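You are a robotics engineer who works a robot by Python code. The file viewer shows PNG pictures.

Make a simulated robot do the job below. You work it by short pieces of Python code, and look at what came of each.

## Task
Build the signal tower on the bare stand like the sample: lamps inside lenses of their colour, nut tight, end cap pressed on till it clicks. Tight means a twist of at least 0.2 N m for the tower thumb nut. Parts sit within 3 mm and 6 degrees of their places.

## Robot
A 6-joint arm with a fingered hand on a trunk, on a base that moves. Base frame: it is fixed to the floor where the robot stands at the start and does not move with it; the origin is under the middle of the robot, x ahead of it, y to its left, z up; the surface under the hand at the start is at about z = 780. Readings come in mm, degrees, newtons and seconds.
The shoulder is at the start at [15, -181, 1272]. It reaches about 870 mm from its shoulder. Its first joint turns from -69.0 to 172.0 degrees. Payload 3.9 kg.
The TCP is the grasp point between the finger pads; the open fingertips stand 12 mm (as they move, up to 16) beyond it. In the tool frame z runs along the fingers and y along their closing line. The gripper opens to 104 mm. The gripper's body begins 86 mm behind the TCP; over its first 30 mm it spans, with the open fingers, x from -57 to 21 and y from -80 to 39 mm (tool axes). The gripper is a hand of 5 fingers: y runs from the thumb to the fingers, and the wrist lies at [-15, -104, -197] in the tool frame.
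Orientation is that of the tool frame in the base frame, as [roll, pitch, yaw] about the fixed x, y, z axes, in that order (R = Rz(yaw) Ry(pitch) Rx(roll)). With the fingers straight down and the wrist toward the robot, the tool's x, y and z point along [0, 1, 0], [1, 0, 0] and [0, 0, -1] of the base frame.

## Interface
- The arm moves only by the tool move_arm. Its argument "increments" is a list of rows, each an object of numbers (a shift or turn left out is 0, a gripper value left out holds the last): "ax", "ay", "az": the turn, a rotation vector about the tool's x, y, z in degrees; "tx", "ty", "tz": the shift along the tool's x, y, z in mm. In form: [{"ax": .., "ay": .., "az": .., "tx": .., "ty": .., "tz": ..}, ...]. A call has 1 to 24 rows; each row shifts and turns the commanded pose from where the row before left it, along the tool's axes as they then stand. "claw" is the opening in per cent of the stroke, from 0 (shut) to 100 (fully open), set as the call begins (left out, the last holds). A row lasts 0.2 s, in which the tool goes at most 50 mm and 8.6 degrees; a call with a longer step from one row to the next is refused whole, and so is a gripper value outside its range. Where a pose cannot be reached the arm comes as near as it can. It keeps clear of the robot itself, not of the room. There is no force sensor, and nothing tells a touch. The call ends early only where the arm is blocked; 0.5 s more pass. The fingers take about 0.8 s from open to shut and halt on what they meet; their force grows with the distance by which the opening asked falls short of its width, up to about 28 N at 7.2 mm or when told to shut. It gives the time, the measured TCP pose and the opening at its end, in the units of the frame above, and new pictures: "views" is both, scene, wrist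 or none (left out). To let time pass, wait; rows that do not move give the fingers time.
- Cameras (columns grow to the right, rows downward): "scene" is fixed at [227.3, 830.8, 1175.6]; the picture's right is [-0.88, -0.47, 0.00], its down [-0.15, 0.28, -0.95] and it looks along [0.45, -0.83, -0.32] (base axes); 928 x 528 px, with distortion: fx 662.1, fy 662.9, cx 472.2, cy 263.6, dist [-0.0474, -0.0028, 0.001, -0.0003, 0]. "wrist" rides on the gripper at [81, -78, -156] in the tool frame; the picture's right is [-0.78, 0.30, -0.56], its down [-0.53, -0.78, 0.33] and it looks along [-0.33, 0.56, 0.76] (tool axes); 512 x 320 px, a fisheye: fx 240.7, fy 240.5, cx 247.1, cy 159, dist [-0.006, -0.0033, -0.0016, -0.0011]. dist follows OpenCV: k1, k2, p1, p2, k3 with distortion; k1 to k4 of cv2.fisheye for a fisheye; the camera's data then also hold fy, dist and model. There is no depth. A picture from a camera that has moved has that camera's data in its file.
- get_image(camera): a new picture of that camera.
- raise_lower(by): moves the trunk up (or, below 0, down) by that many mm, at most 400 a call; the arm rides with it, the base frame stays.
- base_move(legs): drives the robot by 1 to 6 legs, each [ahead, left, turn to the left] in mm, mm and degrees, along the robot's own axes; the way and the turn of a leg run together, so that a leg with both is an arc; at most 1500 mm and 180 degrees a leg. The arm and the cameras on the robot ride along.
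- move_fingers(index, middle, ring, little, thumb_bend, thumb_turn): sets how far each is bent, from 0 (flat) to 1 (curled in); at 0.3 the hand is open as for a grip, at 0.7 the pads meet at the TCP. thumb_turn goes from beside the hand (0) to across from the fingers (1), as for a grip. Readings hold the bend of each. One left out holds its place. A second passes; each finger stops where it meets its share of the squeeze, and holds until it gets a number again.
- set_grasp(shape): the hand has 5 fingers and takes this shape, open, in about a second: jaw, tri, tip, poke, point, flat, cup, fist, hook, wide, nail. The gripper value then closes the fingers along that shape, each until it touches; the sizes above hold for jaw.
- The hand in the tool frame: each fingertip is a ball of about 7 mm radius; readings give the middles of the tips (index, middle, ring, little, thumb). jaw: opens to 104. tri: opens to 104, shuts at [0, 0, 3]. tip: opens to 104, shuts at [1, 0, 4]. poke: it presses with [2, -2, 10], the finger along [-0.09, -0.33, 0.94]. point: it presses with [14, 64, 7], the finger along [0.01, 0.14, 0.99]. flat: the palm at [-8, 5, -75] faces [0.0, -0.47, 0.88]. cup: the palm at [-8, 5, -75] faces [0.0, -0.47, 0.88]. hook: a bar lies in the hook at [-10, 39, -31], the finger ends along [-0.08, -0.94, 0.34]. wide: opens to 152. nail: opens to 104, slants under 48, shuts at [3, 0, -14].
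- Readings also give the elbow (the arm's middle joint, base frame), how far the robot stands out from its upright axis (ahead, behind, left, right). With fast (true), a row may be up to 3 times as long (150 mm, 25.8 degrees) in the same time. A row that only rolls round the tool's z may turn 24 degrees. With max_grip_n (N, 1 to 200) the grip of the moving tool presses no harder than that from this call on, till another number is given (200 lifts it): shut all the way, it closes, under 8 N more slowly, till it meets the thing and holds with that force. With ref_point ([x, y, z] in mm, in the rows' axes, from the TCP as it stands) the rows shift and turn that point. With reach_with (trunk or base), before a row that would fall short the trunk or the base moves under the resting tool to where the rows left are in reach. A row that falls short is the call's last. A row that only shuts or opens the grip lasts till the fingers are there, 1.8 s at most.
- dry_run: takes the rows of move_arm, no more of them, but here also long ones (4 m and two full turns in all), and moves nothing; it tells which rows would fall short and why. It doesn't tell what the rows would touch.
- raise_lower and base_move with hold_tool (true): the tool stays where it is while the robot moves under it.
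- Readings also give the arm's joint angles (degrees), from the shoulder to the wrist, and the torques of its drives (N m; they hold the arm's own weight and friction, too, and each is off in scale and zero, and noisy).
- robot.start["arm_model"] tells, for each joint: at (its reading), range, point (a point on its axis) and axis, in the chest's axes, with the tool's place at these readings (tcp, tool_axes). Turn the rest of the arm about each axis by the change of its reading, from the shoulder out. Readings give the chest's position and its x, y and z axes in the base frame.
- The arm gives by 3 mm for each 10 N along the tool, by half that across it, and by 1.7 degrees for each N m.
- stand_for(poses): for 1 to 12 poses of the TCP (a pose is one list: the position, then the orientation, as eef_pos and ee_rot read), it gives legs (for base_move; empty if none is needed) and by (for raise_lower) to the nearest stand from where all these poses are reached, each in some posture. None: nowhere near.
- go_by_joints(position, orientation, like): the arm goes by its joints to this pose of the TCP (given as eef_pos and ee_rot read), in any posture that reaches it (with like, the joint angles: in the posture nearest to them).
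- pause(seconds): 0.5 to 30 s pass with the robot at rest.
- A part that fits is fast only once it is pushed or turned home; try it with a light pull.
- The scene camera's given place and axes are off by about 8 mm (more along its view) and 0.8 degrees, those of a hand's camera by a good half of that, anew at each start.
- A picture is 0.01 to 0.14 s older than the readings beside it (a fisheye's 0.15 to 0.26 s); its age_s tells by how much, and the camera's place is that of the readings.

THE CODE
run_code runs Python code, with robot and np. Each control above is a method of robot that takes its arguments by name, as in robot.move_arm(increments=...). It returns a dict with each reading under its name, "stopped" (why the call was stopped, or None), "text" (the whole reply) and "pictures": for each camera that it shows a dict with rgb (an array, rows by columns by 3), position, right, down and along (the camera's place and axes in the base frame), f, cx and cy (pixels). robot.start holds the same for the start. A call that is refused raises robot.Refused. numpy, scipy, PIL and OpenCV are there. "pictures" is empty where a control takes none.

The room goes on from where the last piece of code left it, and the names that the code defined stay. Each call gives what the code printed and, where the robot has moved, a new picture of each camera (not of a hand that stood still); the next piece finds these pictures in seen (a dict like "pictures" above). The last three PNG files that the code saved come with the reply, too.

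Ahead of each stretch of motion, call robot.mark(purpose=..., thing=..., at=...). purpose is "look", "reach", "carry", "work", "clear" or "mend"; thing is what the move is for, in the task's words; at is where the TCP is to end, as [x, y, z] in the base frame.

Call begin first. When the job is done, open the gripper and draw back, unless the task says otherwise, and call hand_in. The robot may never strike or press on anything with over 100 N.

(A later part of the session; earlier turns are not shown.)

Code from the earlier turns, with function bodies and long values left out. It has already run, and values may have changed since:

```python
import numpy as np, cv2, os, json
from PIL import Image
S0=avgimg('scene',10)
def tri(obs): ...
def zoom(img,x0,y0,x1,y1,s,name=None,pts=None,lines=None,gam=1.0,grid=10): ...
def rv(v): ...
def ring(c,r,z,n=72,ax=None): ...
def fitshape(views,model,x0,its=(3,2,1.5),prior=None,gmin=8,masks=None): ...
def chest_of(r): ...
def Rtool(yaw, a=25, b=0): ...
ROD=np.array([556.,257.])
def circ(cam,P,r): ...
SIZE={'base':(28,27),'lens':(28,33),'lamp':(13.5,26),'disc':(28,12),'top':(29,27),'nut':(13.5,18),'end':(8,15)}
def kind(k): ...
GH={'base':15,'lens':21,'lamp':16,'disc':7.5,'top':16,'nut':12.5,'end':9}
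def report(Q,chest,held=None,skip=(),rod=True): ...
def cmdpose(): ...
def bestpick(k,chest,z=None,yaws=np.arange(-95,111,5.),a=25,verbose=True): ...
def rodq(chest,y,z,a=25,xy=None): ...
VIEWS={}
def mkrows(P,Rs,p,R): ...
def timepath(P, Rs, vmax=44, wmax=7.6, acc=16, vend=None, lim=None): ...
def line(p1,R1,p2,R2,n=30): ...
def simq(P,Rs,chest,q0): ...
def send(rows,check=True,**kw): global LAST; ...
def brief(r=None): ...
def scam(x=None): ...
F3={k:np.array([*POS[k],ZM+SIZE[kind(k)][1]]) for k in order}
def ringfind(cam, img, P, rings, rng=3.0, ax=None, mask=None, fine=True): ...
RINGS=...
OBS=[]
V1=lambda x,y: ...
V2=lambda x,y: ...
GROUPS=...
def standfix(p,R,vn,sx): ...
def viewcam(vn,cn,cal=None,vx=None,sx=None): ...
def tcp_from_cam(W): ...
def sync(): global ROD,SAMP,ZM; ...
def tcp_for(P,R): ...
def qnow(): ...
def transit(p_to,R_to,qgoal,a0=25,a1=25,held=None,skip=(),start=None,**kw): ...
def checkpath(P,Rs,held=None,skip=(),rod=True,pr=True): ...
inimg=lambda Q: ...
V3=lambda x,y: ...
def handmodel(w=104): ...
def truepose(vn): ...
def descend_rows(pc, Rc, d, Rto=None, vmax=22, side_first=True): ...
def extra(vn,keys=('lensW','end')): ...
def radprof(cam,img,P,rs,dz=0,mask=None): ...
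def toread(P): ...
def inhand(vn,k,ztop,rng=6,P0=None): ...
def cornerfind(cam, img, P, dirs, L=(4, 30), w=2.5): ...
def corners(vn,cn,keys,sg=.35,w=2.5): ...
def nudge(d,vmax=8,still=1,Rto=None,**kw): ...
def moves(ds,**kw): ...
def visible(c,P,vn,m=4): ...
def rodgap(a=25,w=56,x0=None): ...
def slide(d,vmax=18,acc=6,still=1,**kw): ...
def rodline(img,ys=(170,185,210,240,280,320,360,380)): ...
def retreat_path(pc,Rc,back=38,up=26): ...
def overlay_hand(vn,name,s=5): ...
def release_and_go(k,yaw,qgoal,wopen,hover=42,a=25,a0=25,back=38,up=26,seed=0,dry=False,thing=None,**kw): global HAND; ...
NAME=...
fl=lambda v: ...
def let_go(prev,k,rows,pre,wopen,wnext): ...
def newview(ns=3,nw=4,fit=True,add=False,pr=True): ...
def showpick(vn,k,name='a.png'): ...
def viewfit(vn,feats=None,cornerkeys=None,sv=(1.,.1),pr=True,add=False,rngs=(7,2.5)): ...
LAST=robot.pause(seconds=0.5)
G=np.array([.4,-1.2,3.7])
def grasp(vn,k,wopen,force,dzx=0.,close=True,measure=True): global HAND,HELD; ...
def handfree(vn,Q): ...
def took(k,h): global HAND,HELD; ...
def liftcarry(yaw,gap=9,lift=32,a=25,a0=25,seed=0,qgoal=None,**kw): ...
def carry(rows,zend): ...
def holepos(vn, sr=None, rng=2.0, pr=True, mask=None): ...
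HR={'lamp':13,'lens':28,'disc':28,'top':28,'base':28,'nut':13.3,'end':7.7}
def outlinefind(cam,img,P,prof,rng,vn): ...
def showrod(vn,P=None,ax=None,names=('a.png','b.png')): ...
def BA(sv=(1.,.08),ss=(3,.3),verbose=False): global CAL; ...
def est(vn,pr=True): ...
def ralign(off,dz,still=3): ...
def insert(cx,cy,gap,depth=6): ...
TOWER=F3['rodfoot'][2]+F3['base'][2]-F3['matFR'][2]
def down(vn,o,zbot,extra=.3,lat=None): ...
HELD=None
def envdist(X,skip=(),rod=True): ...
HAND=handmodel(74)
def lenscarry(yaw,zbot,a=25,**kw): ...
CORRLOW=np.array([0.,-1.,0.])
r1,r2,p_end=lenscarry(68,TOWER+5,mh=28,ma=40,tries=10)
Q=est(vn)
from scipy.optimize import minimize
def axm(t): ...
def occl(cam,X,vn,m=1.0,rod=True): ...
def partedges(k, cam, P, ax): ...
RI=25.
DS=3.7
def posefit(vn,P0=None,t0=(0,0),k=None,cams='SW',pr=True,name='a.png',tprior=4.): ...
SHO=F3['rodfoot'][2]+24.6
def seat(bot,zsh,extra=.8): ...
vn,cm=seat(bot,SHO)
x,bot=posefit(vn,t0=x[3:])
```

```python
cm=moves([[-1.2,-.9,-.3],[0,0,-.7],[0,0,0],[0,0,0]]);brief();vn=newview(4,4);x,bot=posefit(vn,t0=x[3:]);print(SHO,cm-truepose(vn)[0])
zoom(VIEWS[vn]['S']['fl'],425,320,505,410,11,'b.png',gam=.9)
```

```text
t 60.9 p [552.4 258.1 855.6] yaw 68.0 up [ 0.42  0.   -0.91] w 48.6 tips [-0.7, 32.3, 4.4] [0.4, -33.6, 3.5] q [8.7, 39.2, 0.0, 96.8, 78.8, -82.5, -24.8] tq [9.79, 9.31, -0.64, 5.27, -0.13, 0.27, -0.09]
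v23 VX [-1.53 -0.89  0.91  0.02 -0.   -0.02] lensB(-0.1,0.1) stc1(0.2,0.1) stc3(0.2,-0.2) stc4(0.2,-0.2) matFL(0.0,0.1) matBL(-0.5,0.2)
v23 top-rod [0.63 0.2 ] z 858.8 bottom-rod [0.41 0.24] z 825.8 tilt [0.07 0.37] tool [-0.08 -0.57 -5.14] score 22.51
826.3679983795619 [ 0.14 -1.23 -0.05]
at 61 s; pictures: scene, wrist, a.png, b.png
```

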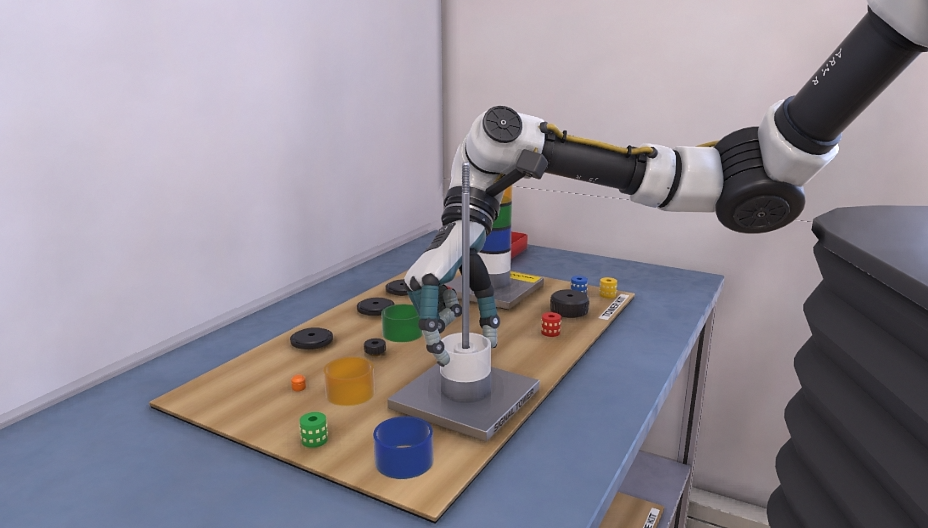

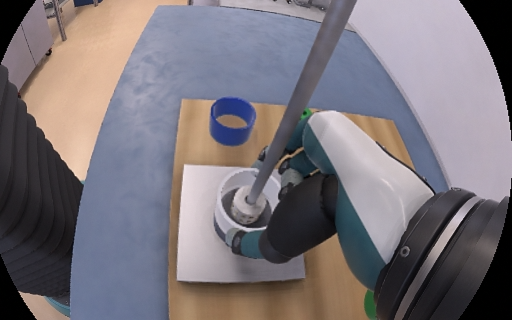

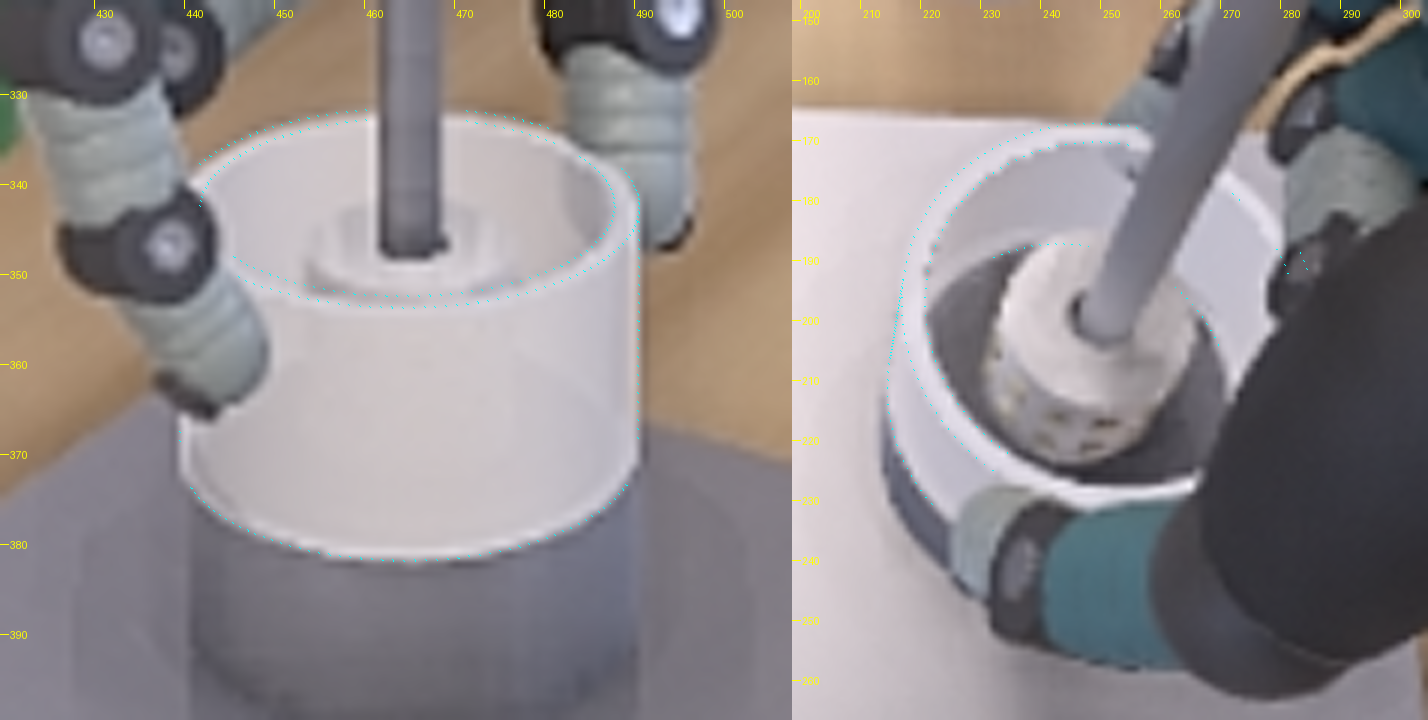

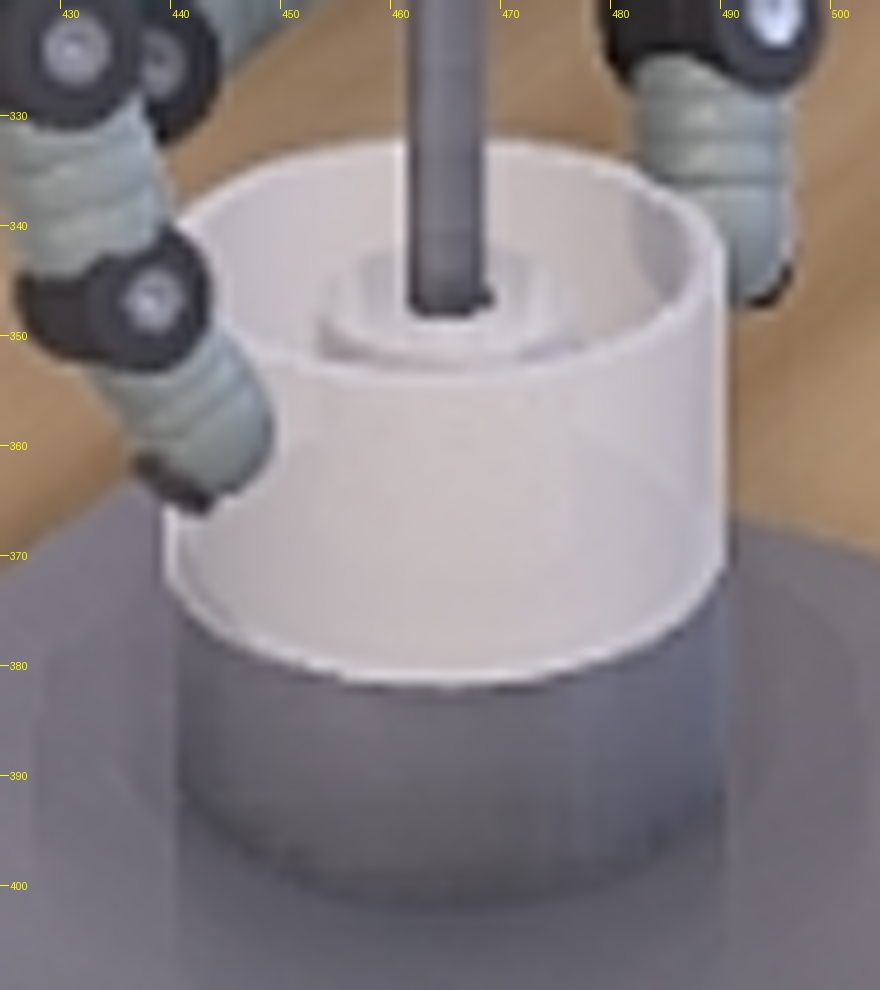

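```python
HELD=None;TOWER=858.8;LEVEL={'lensW':825.8};GH['disc']=7.5;HAND=handmodel(72)
BD=bestpick('disc1',chest_of(LAST),yaws=np.arange(-20,11,5.))
rows,pre=release_and_go('disc1',-5,BD[-5][2],72,hover=34,back=42,up=26,tries=6,mh=26);rows+=[{},{}];print(len(rows))
let_go('lensW','disc1',rows,pre,72,72);brief();print(pre)
vn=newview();showpick(vn,'disc1');print(truepose(vn)[0],rodline(VIEWS[vn]['S']['fl'],(170,185,210,240,320)))
zoom(VIEWS[vn]['S']['fl'],270,270,360,360,9,'b.png',gam=.6)
zoom(VIEWS[vn]['S']['fl'],425,320,505,410,9,'c.png',gam=.9)
```

```text
-20.0 [ 32.  20.   0.  53.  10. -42.  48.] {'arm': 17, 'hand': 2, 'own': 130, 'sv': 68, 'jm': 43, 'tall': 133}
-15.0 [ 33.  22.   0.  52.  17. -42.  39.] {'arm': 28, 'hand': 2, 'own': 136, 'sv': 64, 'jm': 45, 'tall': 140}
-10.0 [ 34.  23.   0.  51.  24. -42.  30.] {'arm': 39, 'hand': 2, 'own': 143, 'sv': 58, 'jm': 46, 'tall': 144}
-5.0 [ 36.  24.   0.  48.  31. -43.  20.] {'arm': 48, 'hand': 2, 'own': 150, 'sv': 52, 'jm': 46, 'tall': 143}
0.0 [ 38.  25.   0.  45.  38. -44.  11.] {'arm': 57, 'hand': 2, 'own': 159, 'sv': 44, 'jm': 43, 'tall': 142}
5.0 [ 42.  26.   0.  39.  45. -45.  -0.] {'arm': 64, 'hand': 2, 'own': 167, 'sv': 33, 'jm': 37, 'tall': 143}
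10.0 [ 49.  27.   0.  28.  51. -46. -13.] {'arm': 65, 'hand': 2, 'own': 175, 'sv': 14, 'jm': 26, 'tall': 145}
transit {'arm': 53, 'hand': 26, 'own': 151, 'sv': 63, 'jm': 27, 'L': 222, 'turn': 73} 4356
rows 14 ikerr 0.0 {'arm': 53, 'hand': 8, 'own': 151, 'sv': 63, 'jm': 28, 'L': 259, 'turn': 73} max dq [4. 2. 0. 4. 7. 4. 6.]
rows 11 ikerr 0.0 {'arm': 53, 'hand': 26, 'own': 151, 'sv': 63, 'jm': 32, 'L': 197, 'turn': 65} max dq [2. 2. 0. 4. 7. 4. 6.]
[[561.0, 254.0, 861.0, 68.0], [597.0, 242.0, 879.0, 67.0], [639.0, 242.0, 870.0, 53.0], [686.0, 240.0, 860.0, 38.0], [731.0, 236.0, 850.0, 23.0], [774.0, 231.0, 841.0, 7.0], [802.0, 226.0, 834.0, -3.0]]
17
t 66.5 p [806.2 225.9 829.4] yaw -4.8 up [ 0.43  0.   -0.9 ] w 71.9 tips [-0.6, 43.1, 4.1] [0.0, -44.2, 3.4] q [33.1, 25.6, 0.0, 56.9, 30.6, -48.3, 24.4] tq [15.13, 8.53, -1.09, 6.75, -0.63, 0.58, 0.07]
[807.04 224.49 831.98]
v24 VX [ 0.16  1.07 -0.53  0.01  0.   -0.  ] disc1(0.1,0.0) matBL(-0.2,-0.1)
[807.87 226.   829.25] [np.float64(-0.1), np.float64(-0.3), np.float64(0.05), np.float64(-0.1), np.float64(-0.35)]
at 66 s; pictures: scene, wrist, a.png, b.png, c.png
```

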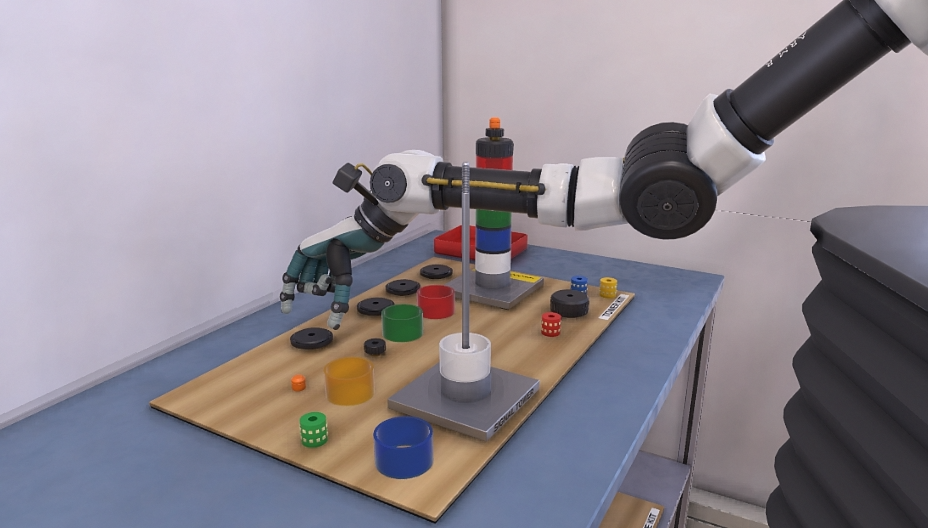

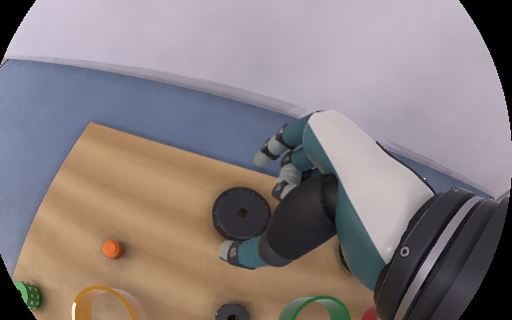

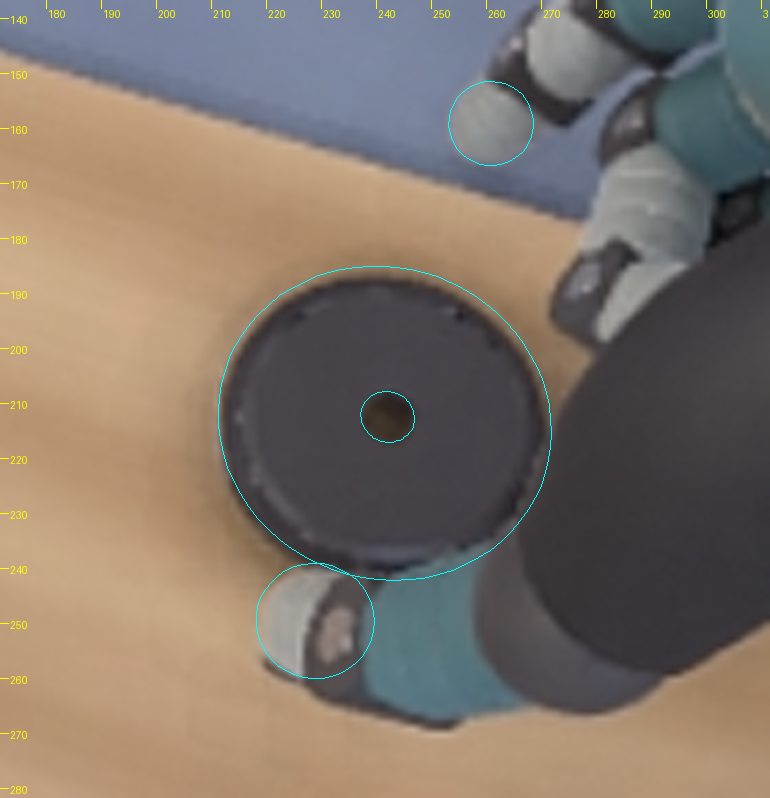

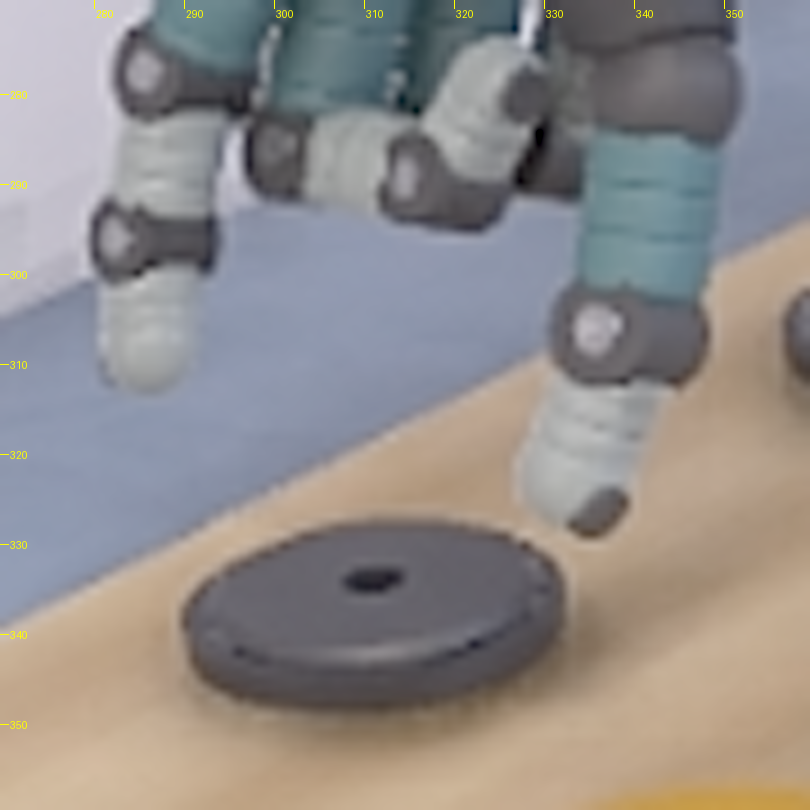

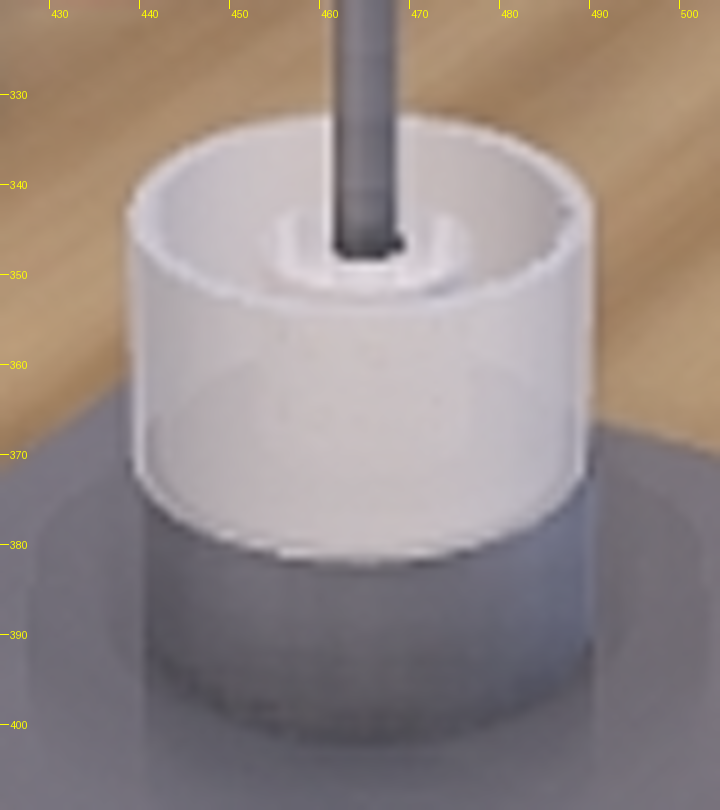

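```python
c=scam();p,R=truepose(vn);T=p+np.array(LAST['fingertips'])@R.T
for k in ('disc1',):
    m=lambda x:np.vstack([ring(F3[k],x[0],0),ring(F3[k],x[1],-x[2]),ring(F3[k],x[1],-x[3])])
    xx,e,Es=fitshape([(c,S0['fl'])],m,[23,28,3.3,7.5],its=(1.5,1.2),prior=lambda x:(x-[23,28,3.3,7.5])*.1);print(xx,e,F3[k][2]-F3['matFR'][2])
L=[c.proj(ring(F3['disc1'],r,z)) for r,z in((xx[0],0),(xx[1],-xx[2]),(xx[1],-xx[3]))]+[circ(c,T[0],7),circ(c,T[4],8)]
zoom(VIEWS[vn]['S']['fl'],275,295,350,355,14,'b.png',lines=L,gam=.6)
```

```text
[22.36 27.66  2.92  8.4 ] 0.09449715548996096 12.020738020100794
at 66 s; pictures: b.png
```

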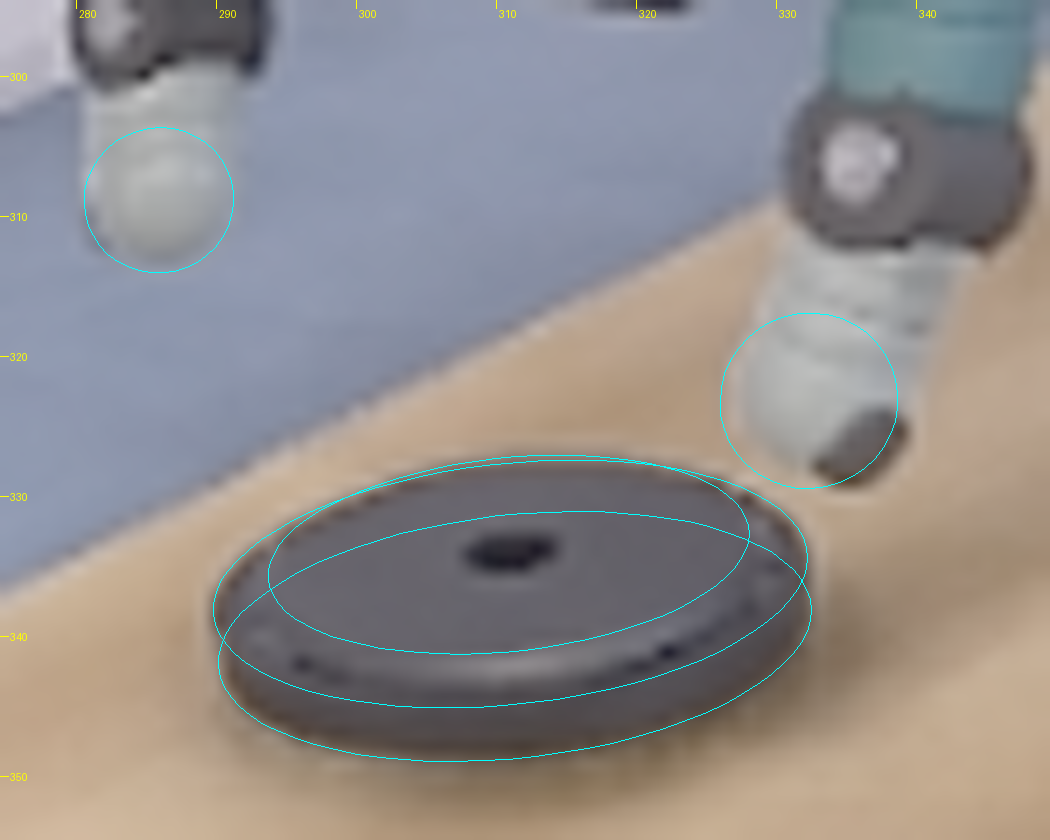

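```python
ZM=F3['matFR'][2];GH['disc']=6.8
want=grasp(vn,'disc1',66,10,close=False);send([{},{}],check=False)
vn=newview();p,R=truepose(vn);print(want,p,(p+R@G)-F3['disc1'],'pinch over mat',(p+R@G)[2]-ZM)
def showtips(vn,k,name='b.png'):
    c=scam();p,R=truepose(vn);T=p+np.array(VIEWS[vn]['r']['fingertips'])@R.T;u=c.proj(F3[k])
    L=[c.proj(ring(F3[k],r,z)) for r,z in((28,-3.3),(28,-8))]+[circ(c,T[0],7),circ(c,T[4],8)]
    zoom(VIEWS[vn]['S']['fl'],u[0]-42,u[1]-25,u[0]+42,u[1]+28,13,name,lines=L,gam=.6)
showtips(vn,'disc1');showpick(vn,'disc1')
```

```text
seen-fit [-0.02 -0.1   0.  ]
down [ -0.52  -1.38 -31.73]
rows 3 ikerr 0.2 {'arm': 51, 'hand': 2, 'own': 150, 'sv': 52, 'jm': 47, 'L': 23, 'turn': 0} max dq [1. 1. 0. 4. 1. 3. 2.]
t 67.6 p [807.  224.5 801.5] yaw -4.7 up [ 0.43  0.   -0.9 ] w 66.5 tips [-0.4, 40.1, 4.5] [-0.2, -40.5, 2.6] q [34.9, 24.5, 0.0, 49.3, 32.3, -43.3, 20.2] tq [15.15, 7.78, -0.99, 6.88, -0.73, 0.64, 0.06]
v25 VX [-0.34 -0.2  -0.96 -0.03  0.03  0.01] disc1(0.0,0.0) matBL(-0.1,-0.2)
[807.35 224.62 797.52] [807.37 224.14 801.33] [-0.   -0.58 -1.41] pinch over mat 10.606887295375259
at 68 s; pictures: scene, wrist, b.png, a.png
```

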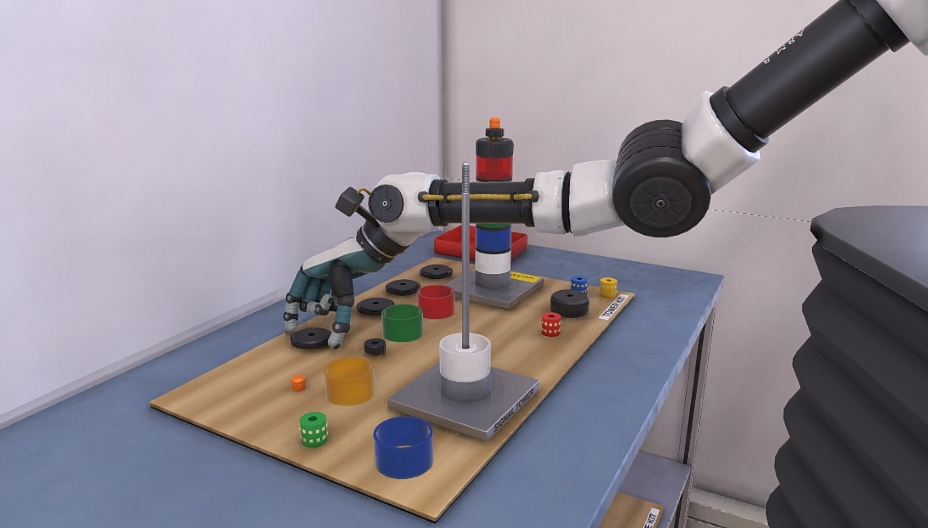

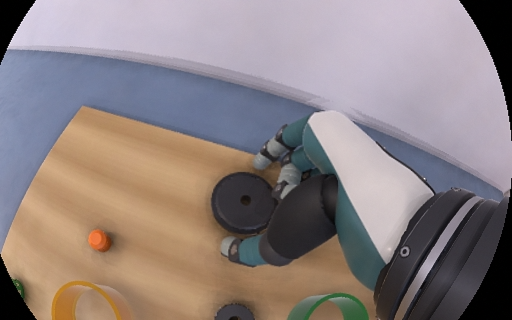

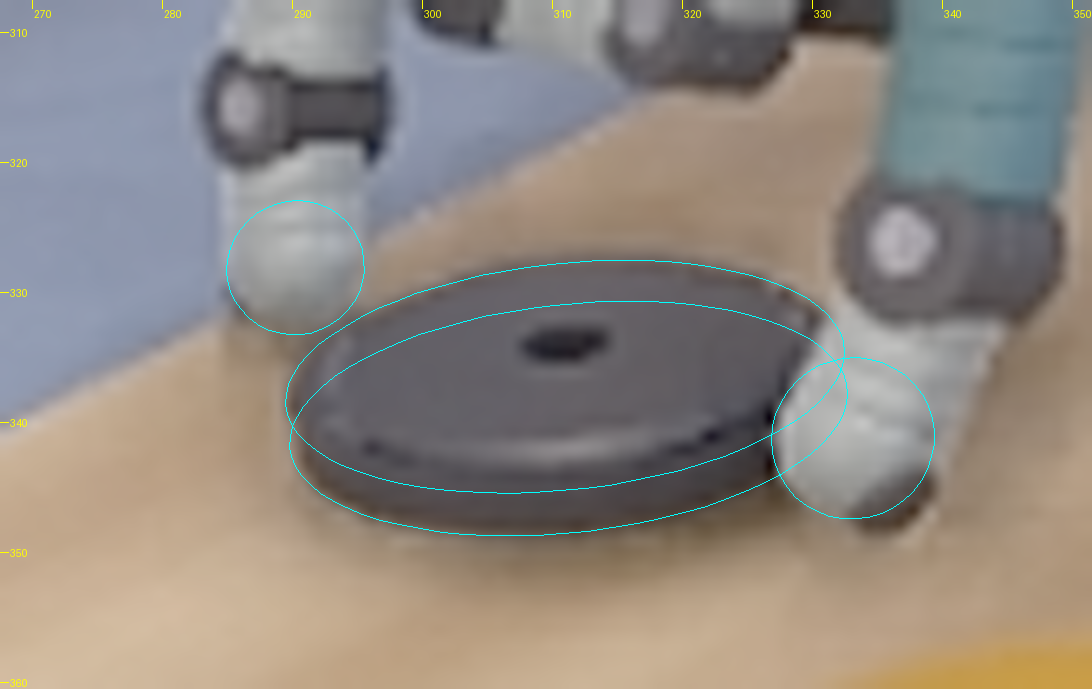

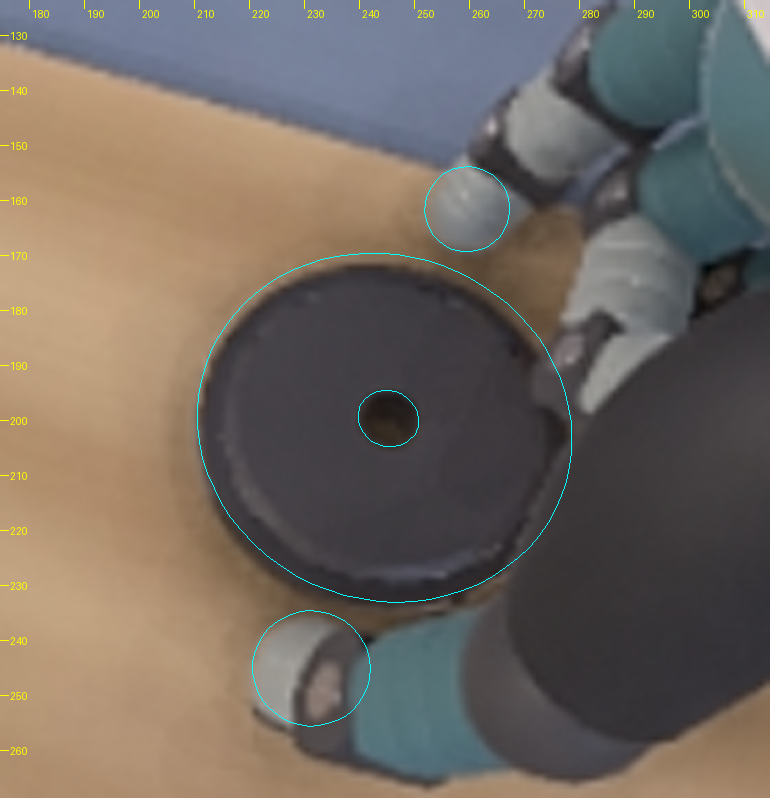

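```python
cm=moves([[0,.4,-2.2],[0,.2,-2.0],[0,0,0],[0,0,0],[0,0,0]]);brief()
vn=newview();p,R=truepose(vn);print(cm,p,(p+R@G)-F3['disc1'],'pinch over mat',(p+R@G)[2]-ZM);showtips(vn,'disc1')
```

```text
t 69.5 p [808.5 223.3 801.3] yaw -5.1 up [ 0.43 -0.   -0.91] w 68.5 tips [-0.4, 40.1, 4.5] [-0.2, -40.5, 2.6] q [35.7, 24.4, 0.0, 47.9, 32.2, -43.1, 20.0] tq [11.9, 4.85, -0.97, 5.23, -0.54, 0.18, -0.06]
v26 VX [-0.15  0.23  0.08 -0.01  0.01  0.08] disc1(-0.0,0.1) matBL(0.3,-0.4)
[806.6  223.79 795.61] [808.44 223.85 800.54] [ 1.06 -0.87 -2.19] pinch over mat 9.827596176401926
at 70 s; pictures: scene, wrist, b.png
```

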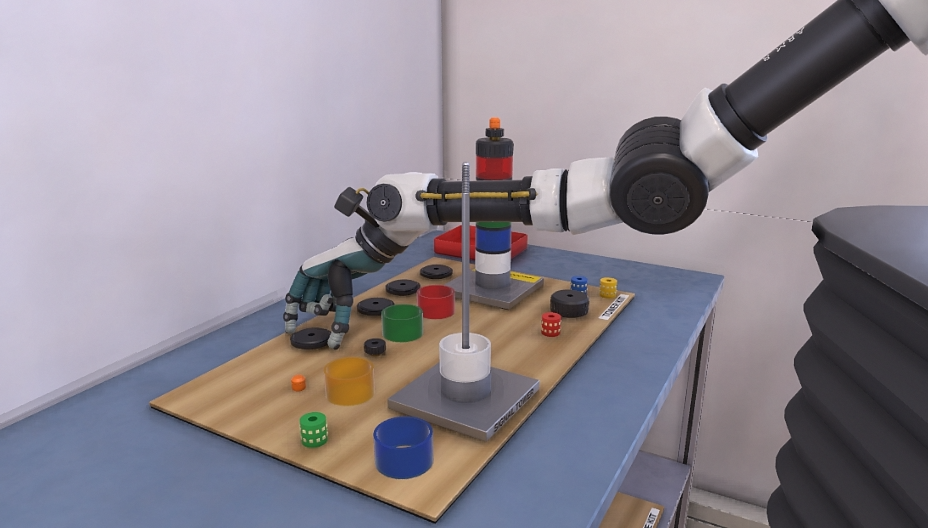

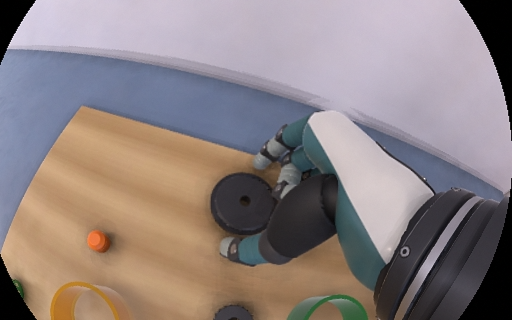

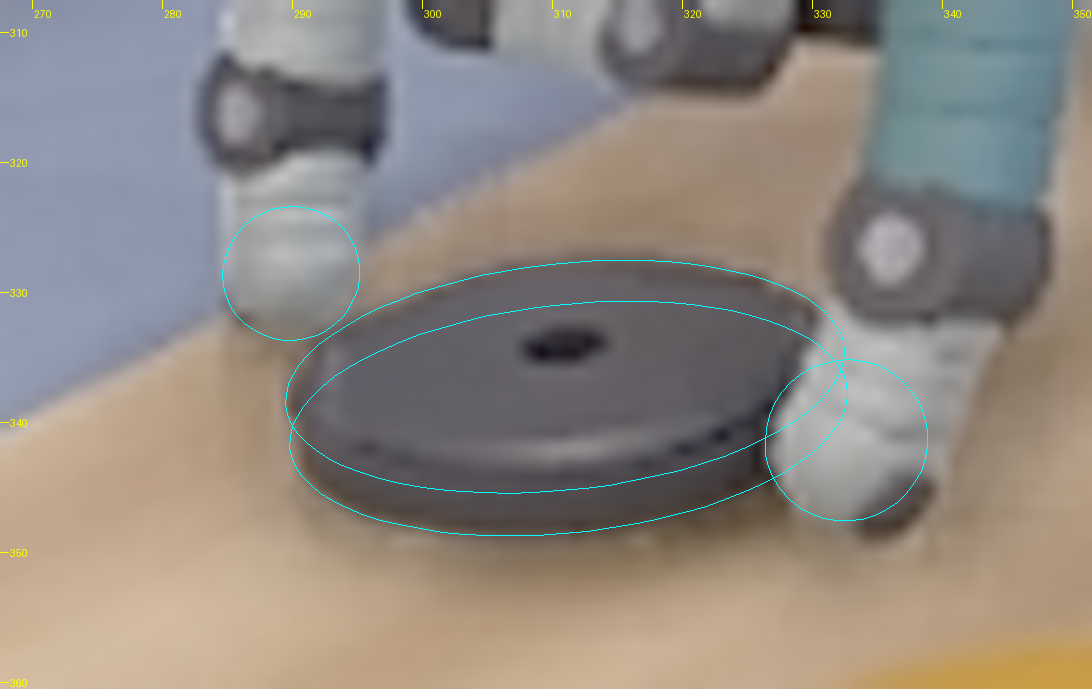

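```python
pc,Rc=cmdpose();send(mkrows([pc+[0,0,2.]],[Rc],pc,Rc),claw=0,max_grip_n=9);send([{}],check=False);brief()
vn=took('disc1',12);showtips(vn,'disc1')
```

```text
t 70.9 p [807.3 223.6 799.9] yaw -5.2 up [ 0.43  0.   -0.9 ] w 49.0 tips [0.7, 30.5, 4.1] [0.9, -34.4, 3.3] q [35.2, 24.4, 0.0, 48.7, 32.0, -43.0, 20.5] tq [13.39, 6.95, -0.97, 5.35, -0.6, 0.25, -0.12]
v27 VX [-0.42  0.31  0.03  0.01  0.01  0.02] matBL(0.1,-0.0)
held {'k': 'disc1', 'top': array([ 1.53, -2.12,  1.21]), 'h': 12, 'uv': array([245.89, 200.23]), 'vn': 'v27'} moved by [-0.21  0.11  0.  ] pinch over mat 9.289858902058313
at 71 s; pictures: scene, wrist, a.png, b.png
```

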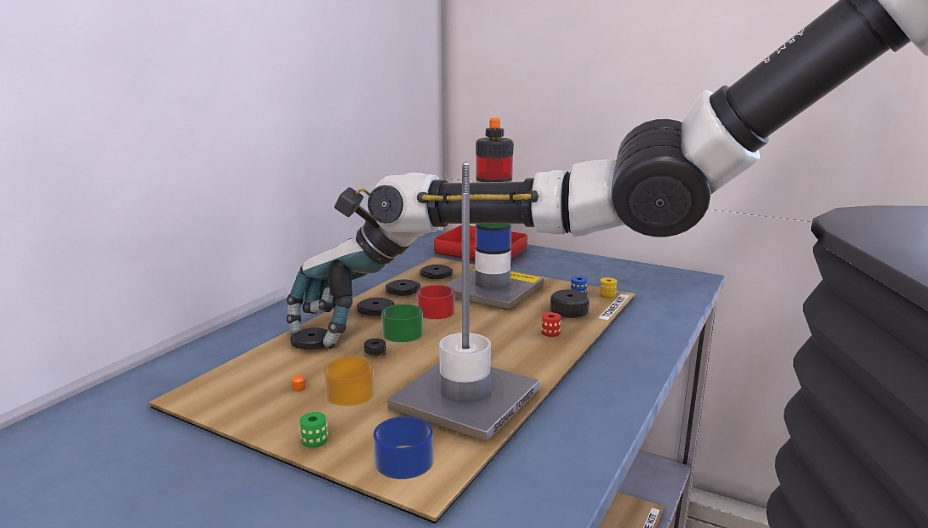

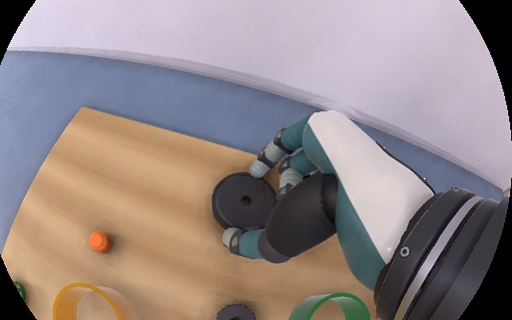

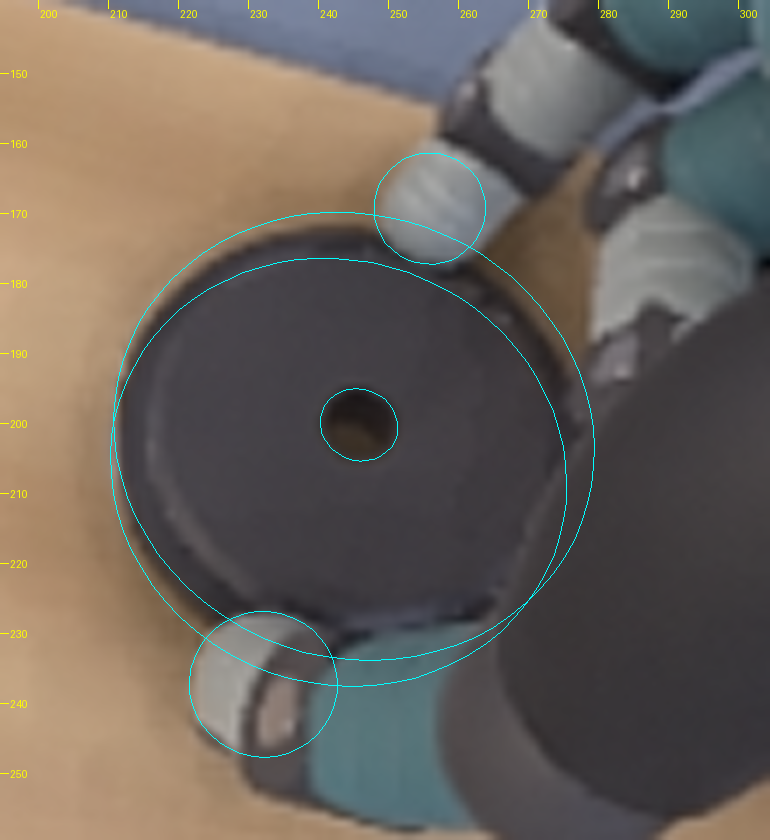

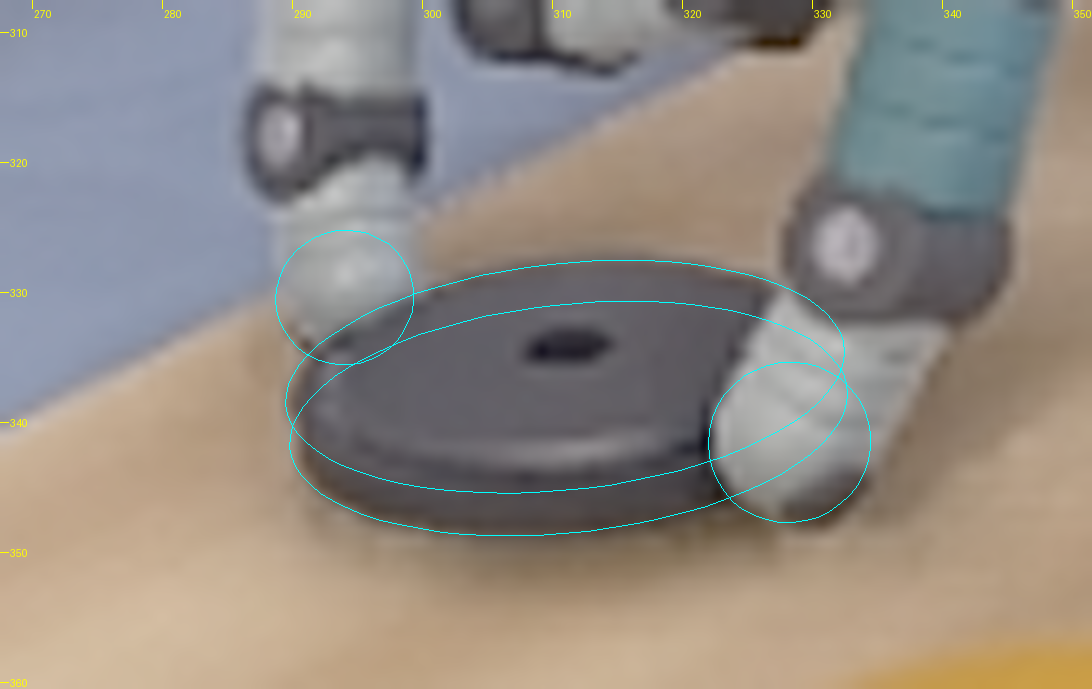

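```python
DS=3.4;HELD['h']=11.8
robot.mark(purpose='carry',thing=NAME['disc1'],at=fl([*ROD,866]))
cm=moves([[0,0,3],[0,0,5],[0,0,6],[0,0,0],[0,0,0],[0,0,0]]);brief()
vn=newview();x,bot=posefit(vn);print(HELD['top'])
```

```text
t 72.6 p [807.2 223.7 811. ] yaw -5.2 up [ 0.43 -0.   -0.91] w 37.7 tips [-0.4, 25.5, 3.9] [0.1, -27.4, 2.9] q [34.1, 24.9, 0.0, 52.4, 31.2, -45.4, 22.6] tq [15.5, 8.12, -1.15, 7.36, -0.68, 0.71, 0.08]
v28 VX [-0.74 -0.1  -0.58 -0.02  0.03  0.02] matBL(0.0,-0.2)
v28 top-rod [245.23 -31.82] z 810.9 bottom-rod [245.19 -30.92] z 799.2 tilt [4.36 0.23] tool [-0.65 -8.7  -0.41] score 16.21
[ 1.53 -2.12  1.21]
at 73 s; pictures: scene, wrist, a.png
```

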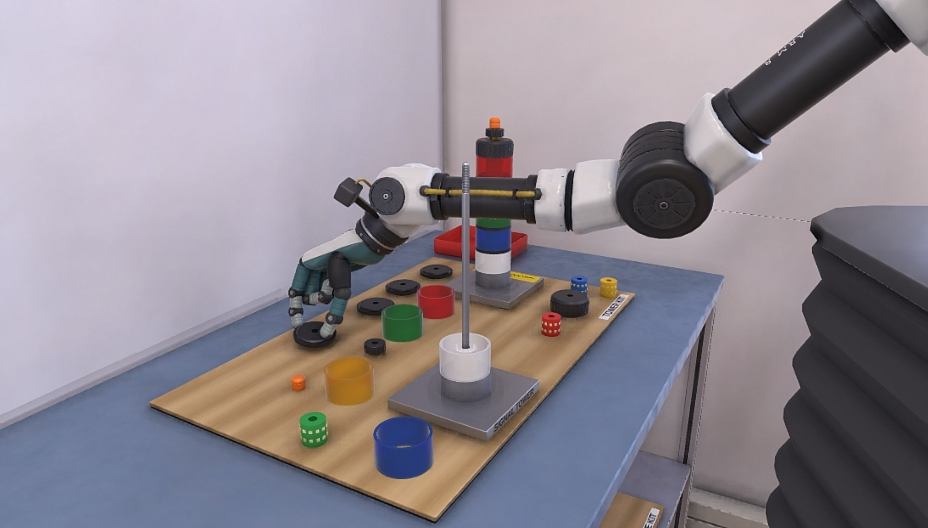

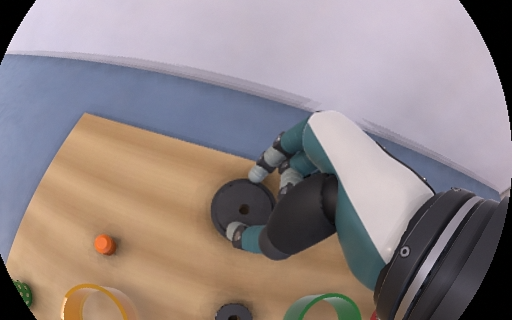

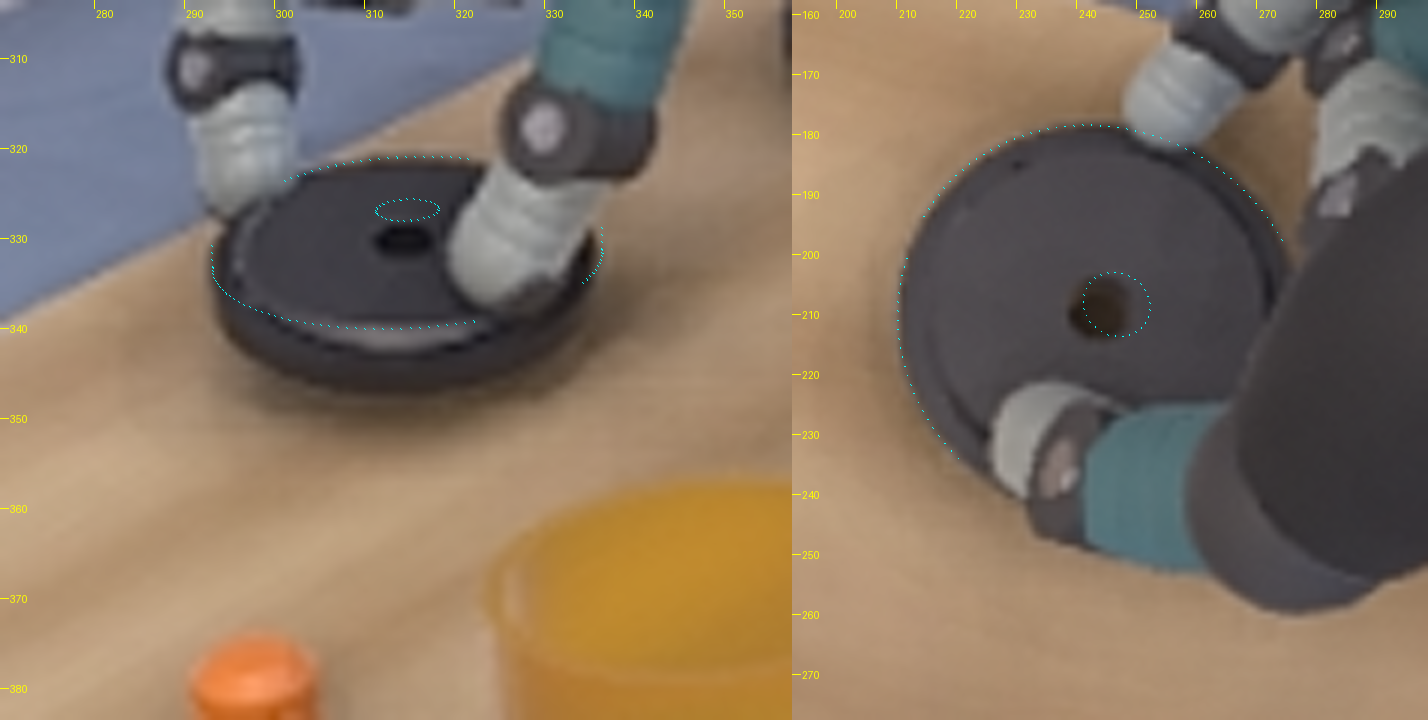

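```python
robot.mark(purpose='mend',thing=NAME['disc1'],at=fl([812,224,800]))
LAST=robot.move_fingers(index=.54,thumb_bend=.33);print(LAST['text'])
HELD=None;HAND=handmodel(80)
vn=newview(3,4)
c=viewcam(vn,'W');uvw,_=ringfind(c,VIEWS[vn]['W']['fl'],F3['disc1']+[-5,0,0],RINGS['disc'],9);cS=scam();uvs,_=ringfind(cS,VIEWS[vn]['S']['fl'],c.atz(uvw,799.55),RINGS['disc'],3)
print(tri([(c,uvw),(cS,uvs)]),c.atz(uvw,799.55),F3['disc1'])
OBS[:]=[(o[0],o[1],'disc1old' if o[2]=='disc1' else o[2],o[3],o[4]) for o in OBS];F3['disc1old']=F3['disc1'].copy();GROUPS[1][0]='disc1old';F3['disc1']=c.atz(uvw,F3['disc1'][2])
showtips(vn,'disc1');showpick(vn,'disc1')
```

```text
time_s: 73.9
eef_pos: [807.1, 223.7, 811.0]
ee_rot: [-179.9, -25.2, 84.8]
grip_width: 65.5
shape: fingers
bend: [0.54, 0.99, 1.0, 1.0, 0.33, 1.0]
fingertips: [[4.9, 27.8, 3.3], [-9.3, -2.6, -55.5], [-25.0, -5.3, -63.4], [-37.2, -6.5, -69.5], [-4.1, -51.6, 3.3]]
joint angles: [34.1, 24.9, 0.0, 52.4, 31.2, -45.4, 22.6]
joint torques: [15.34, 7.95, -0.76, 7.05, -0.63, 0.69, 0.05]
elbow: [382.1, 137.1, 1036.1]
trunk travel left (down, up): [-375.0, 82.0]
robot x, y, heading: [51.3, 322.4, 28.6]
stands out: [663.0, 316.0, 284.0, 536.0]
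chest position: [32.6, 308.3, 1271.2]
chest axes: [[0.8804, 0.4738, -0.0205], [-0.4739, 0.8806, 0.0033], [0.0196, 0.0068, 0.9998]]
v29 VX [-0.72  0.03 -0.38 -0.01  0.03  0.02] matBL(0.1,-0.2)
(array([797.1 , 226.61, 800.16]), [array([0.26, 0.71]), array([-0.48, -0.09])]) [797.88 226.91 799.55] [806.35 226.75 799.56]
at 74 s; pictures: scene, wrist, b.png, a.png
```

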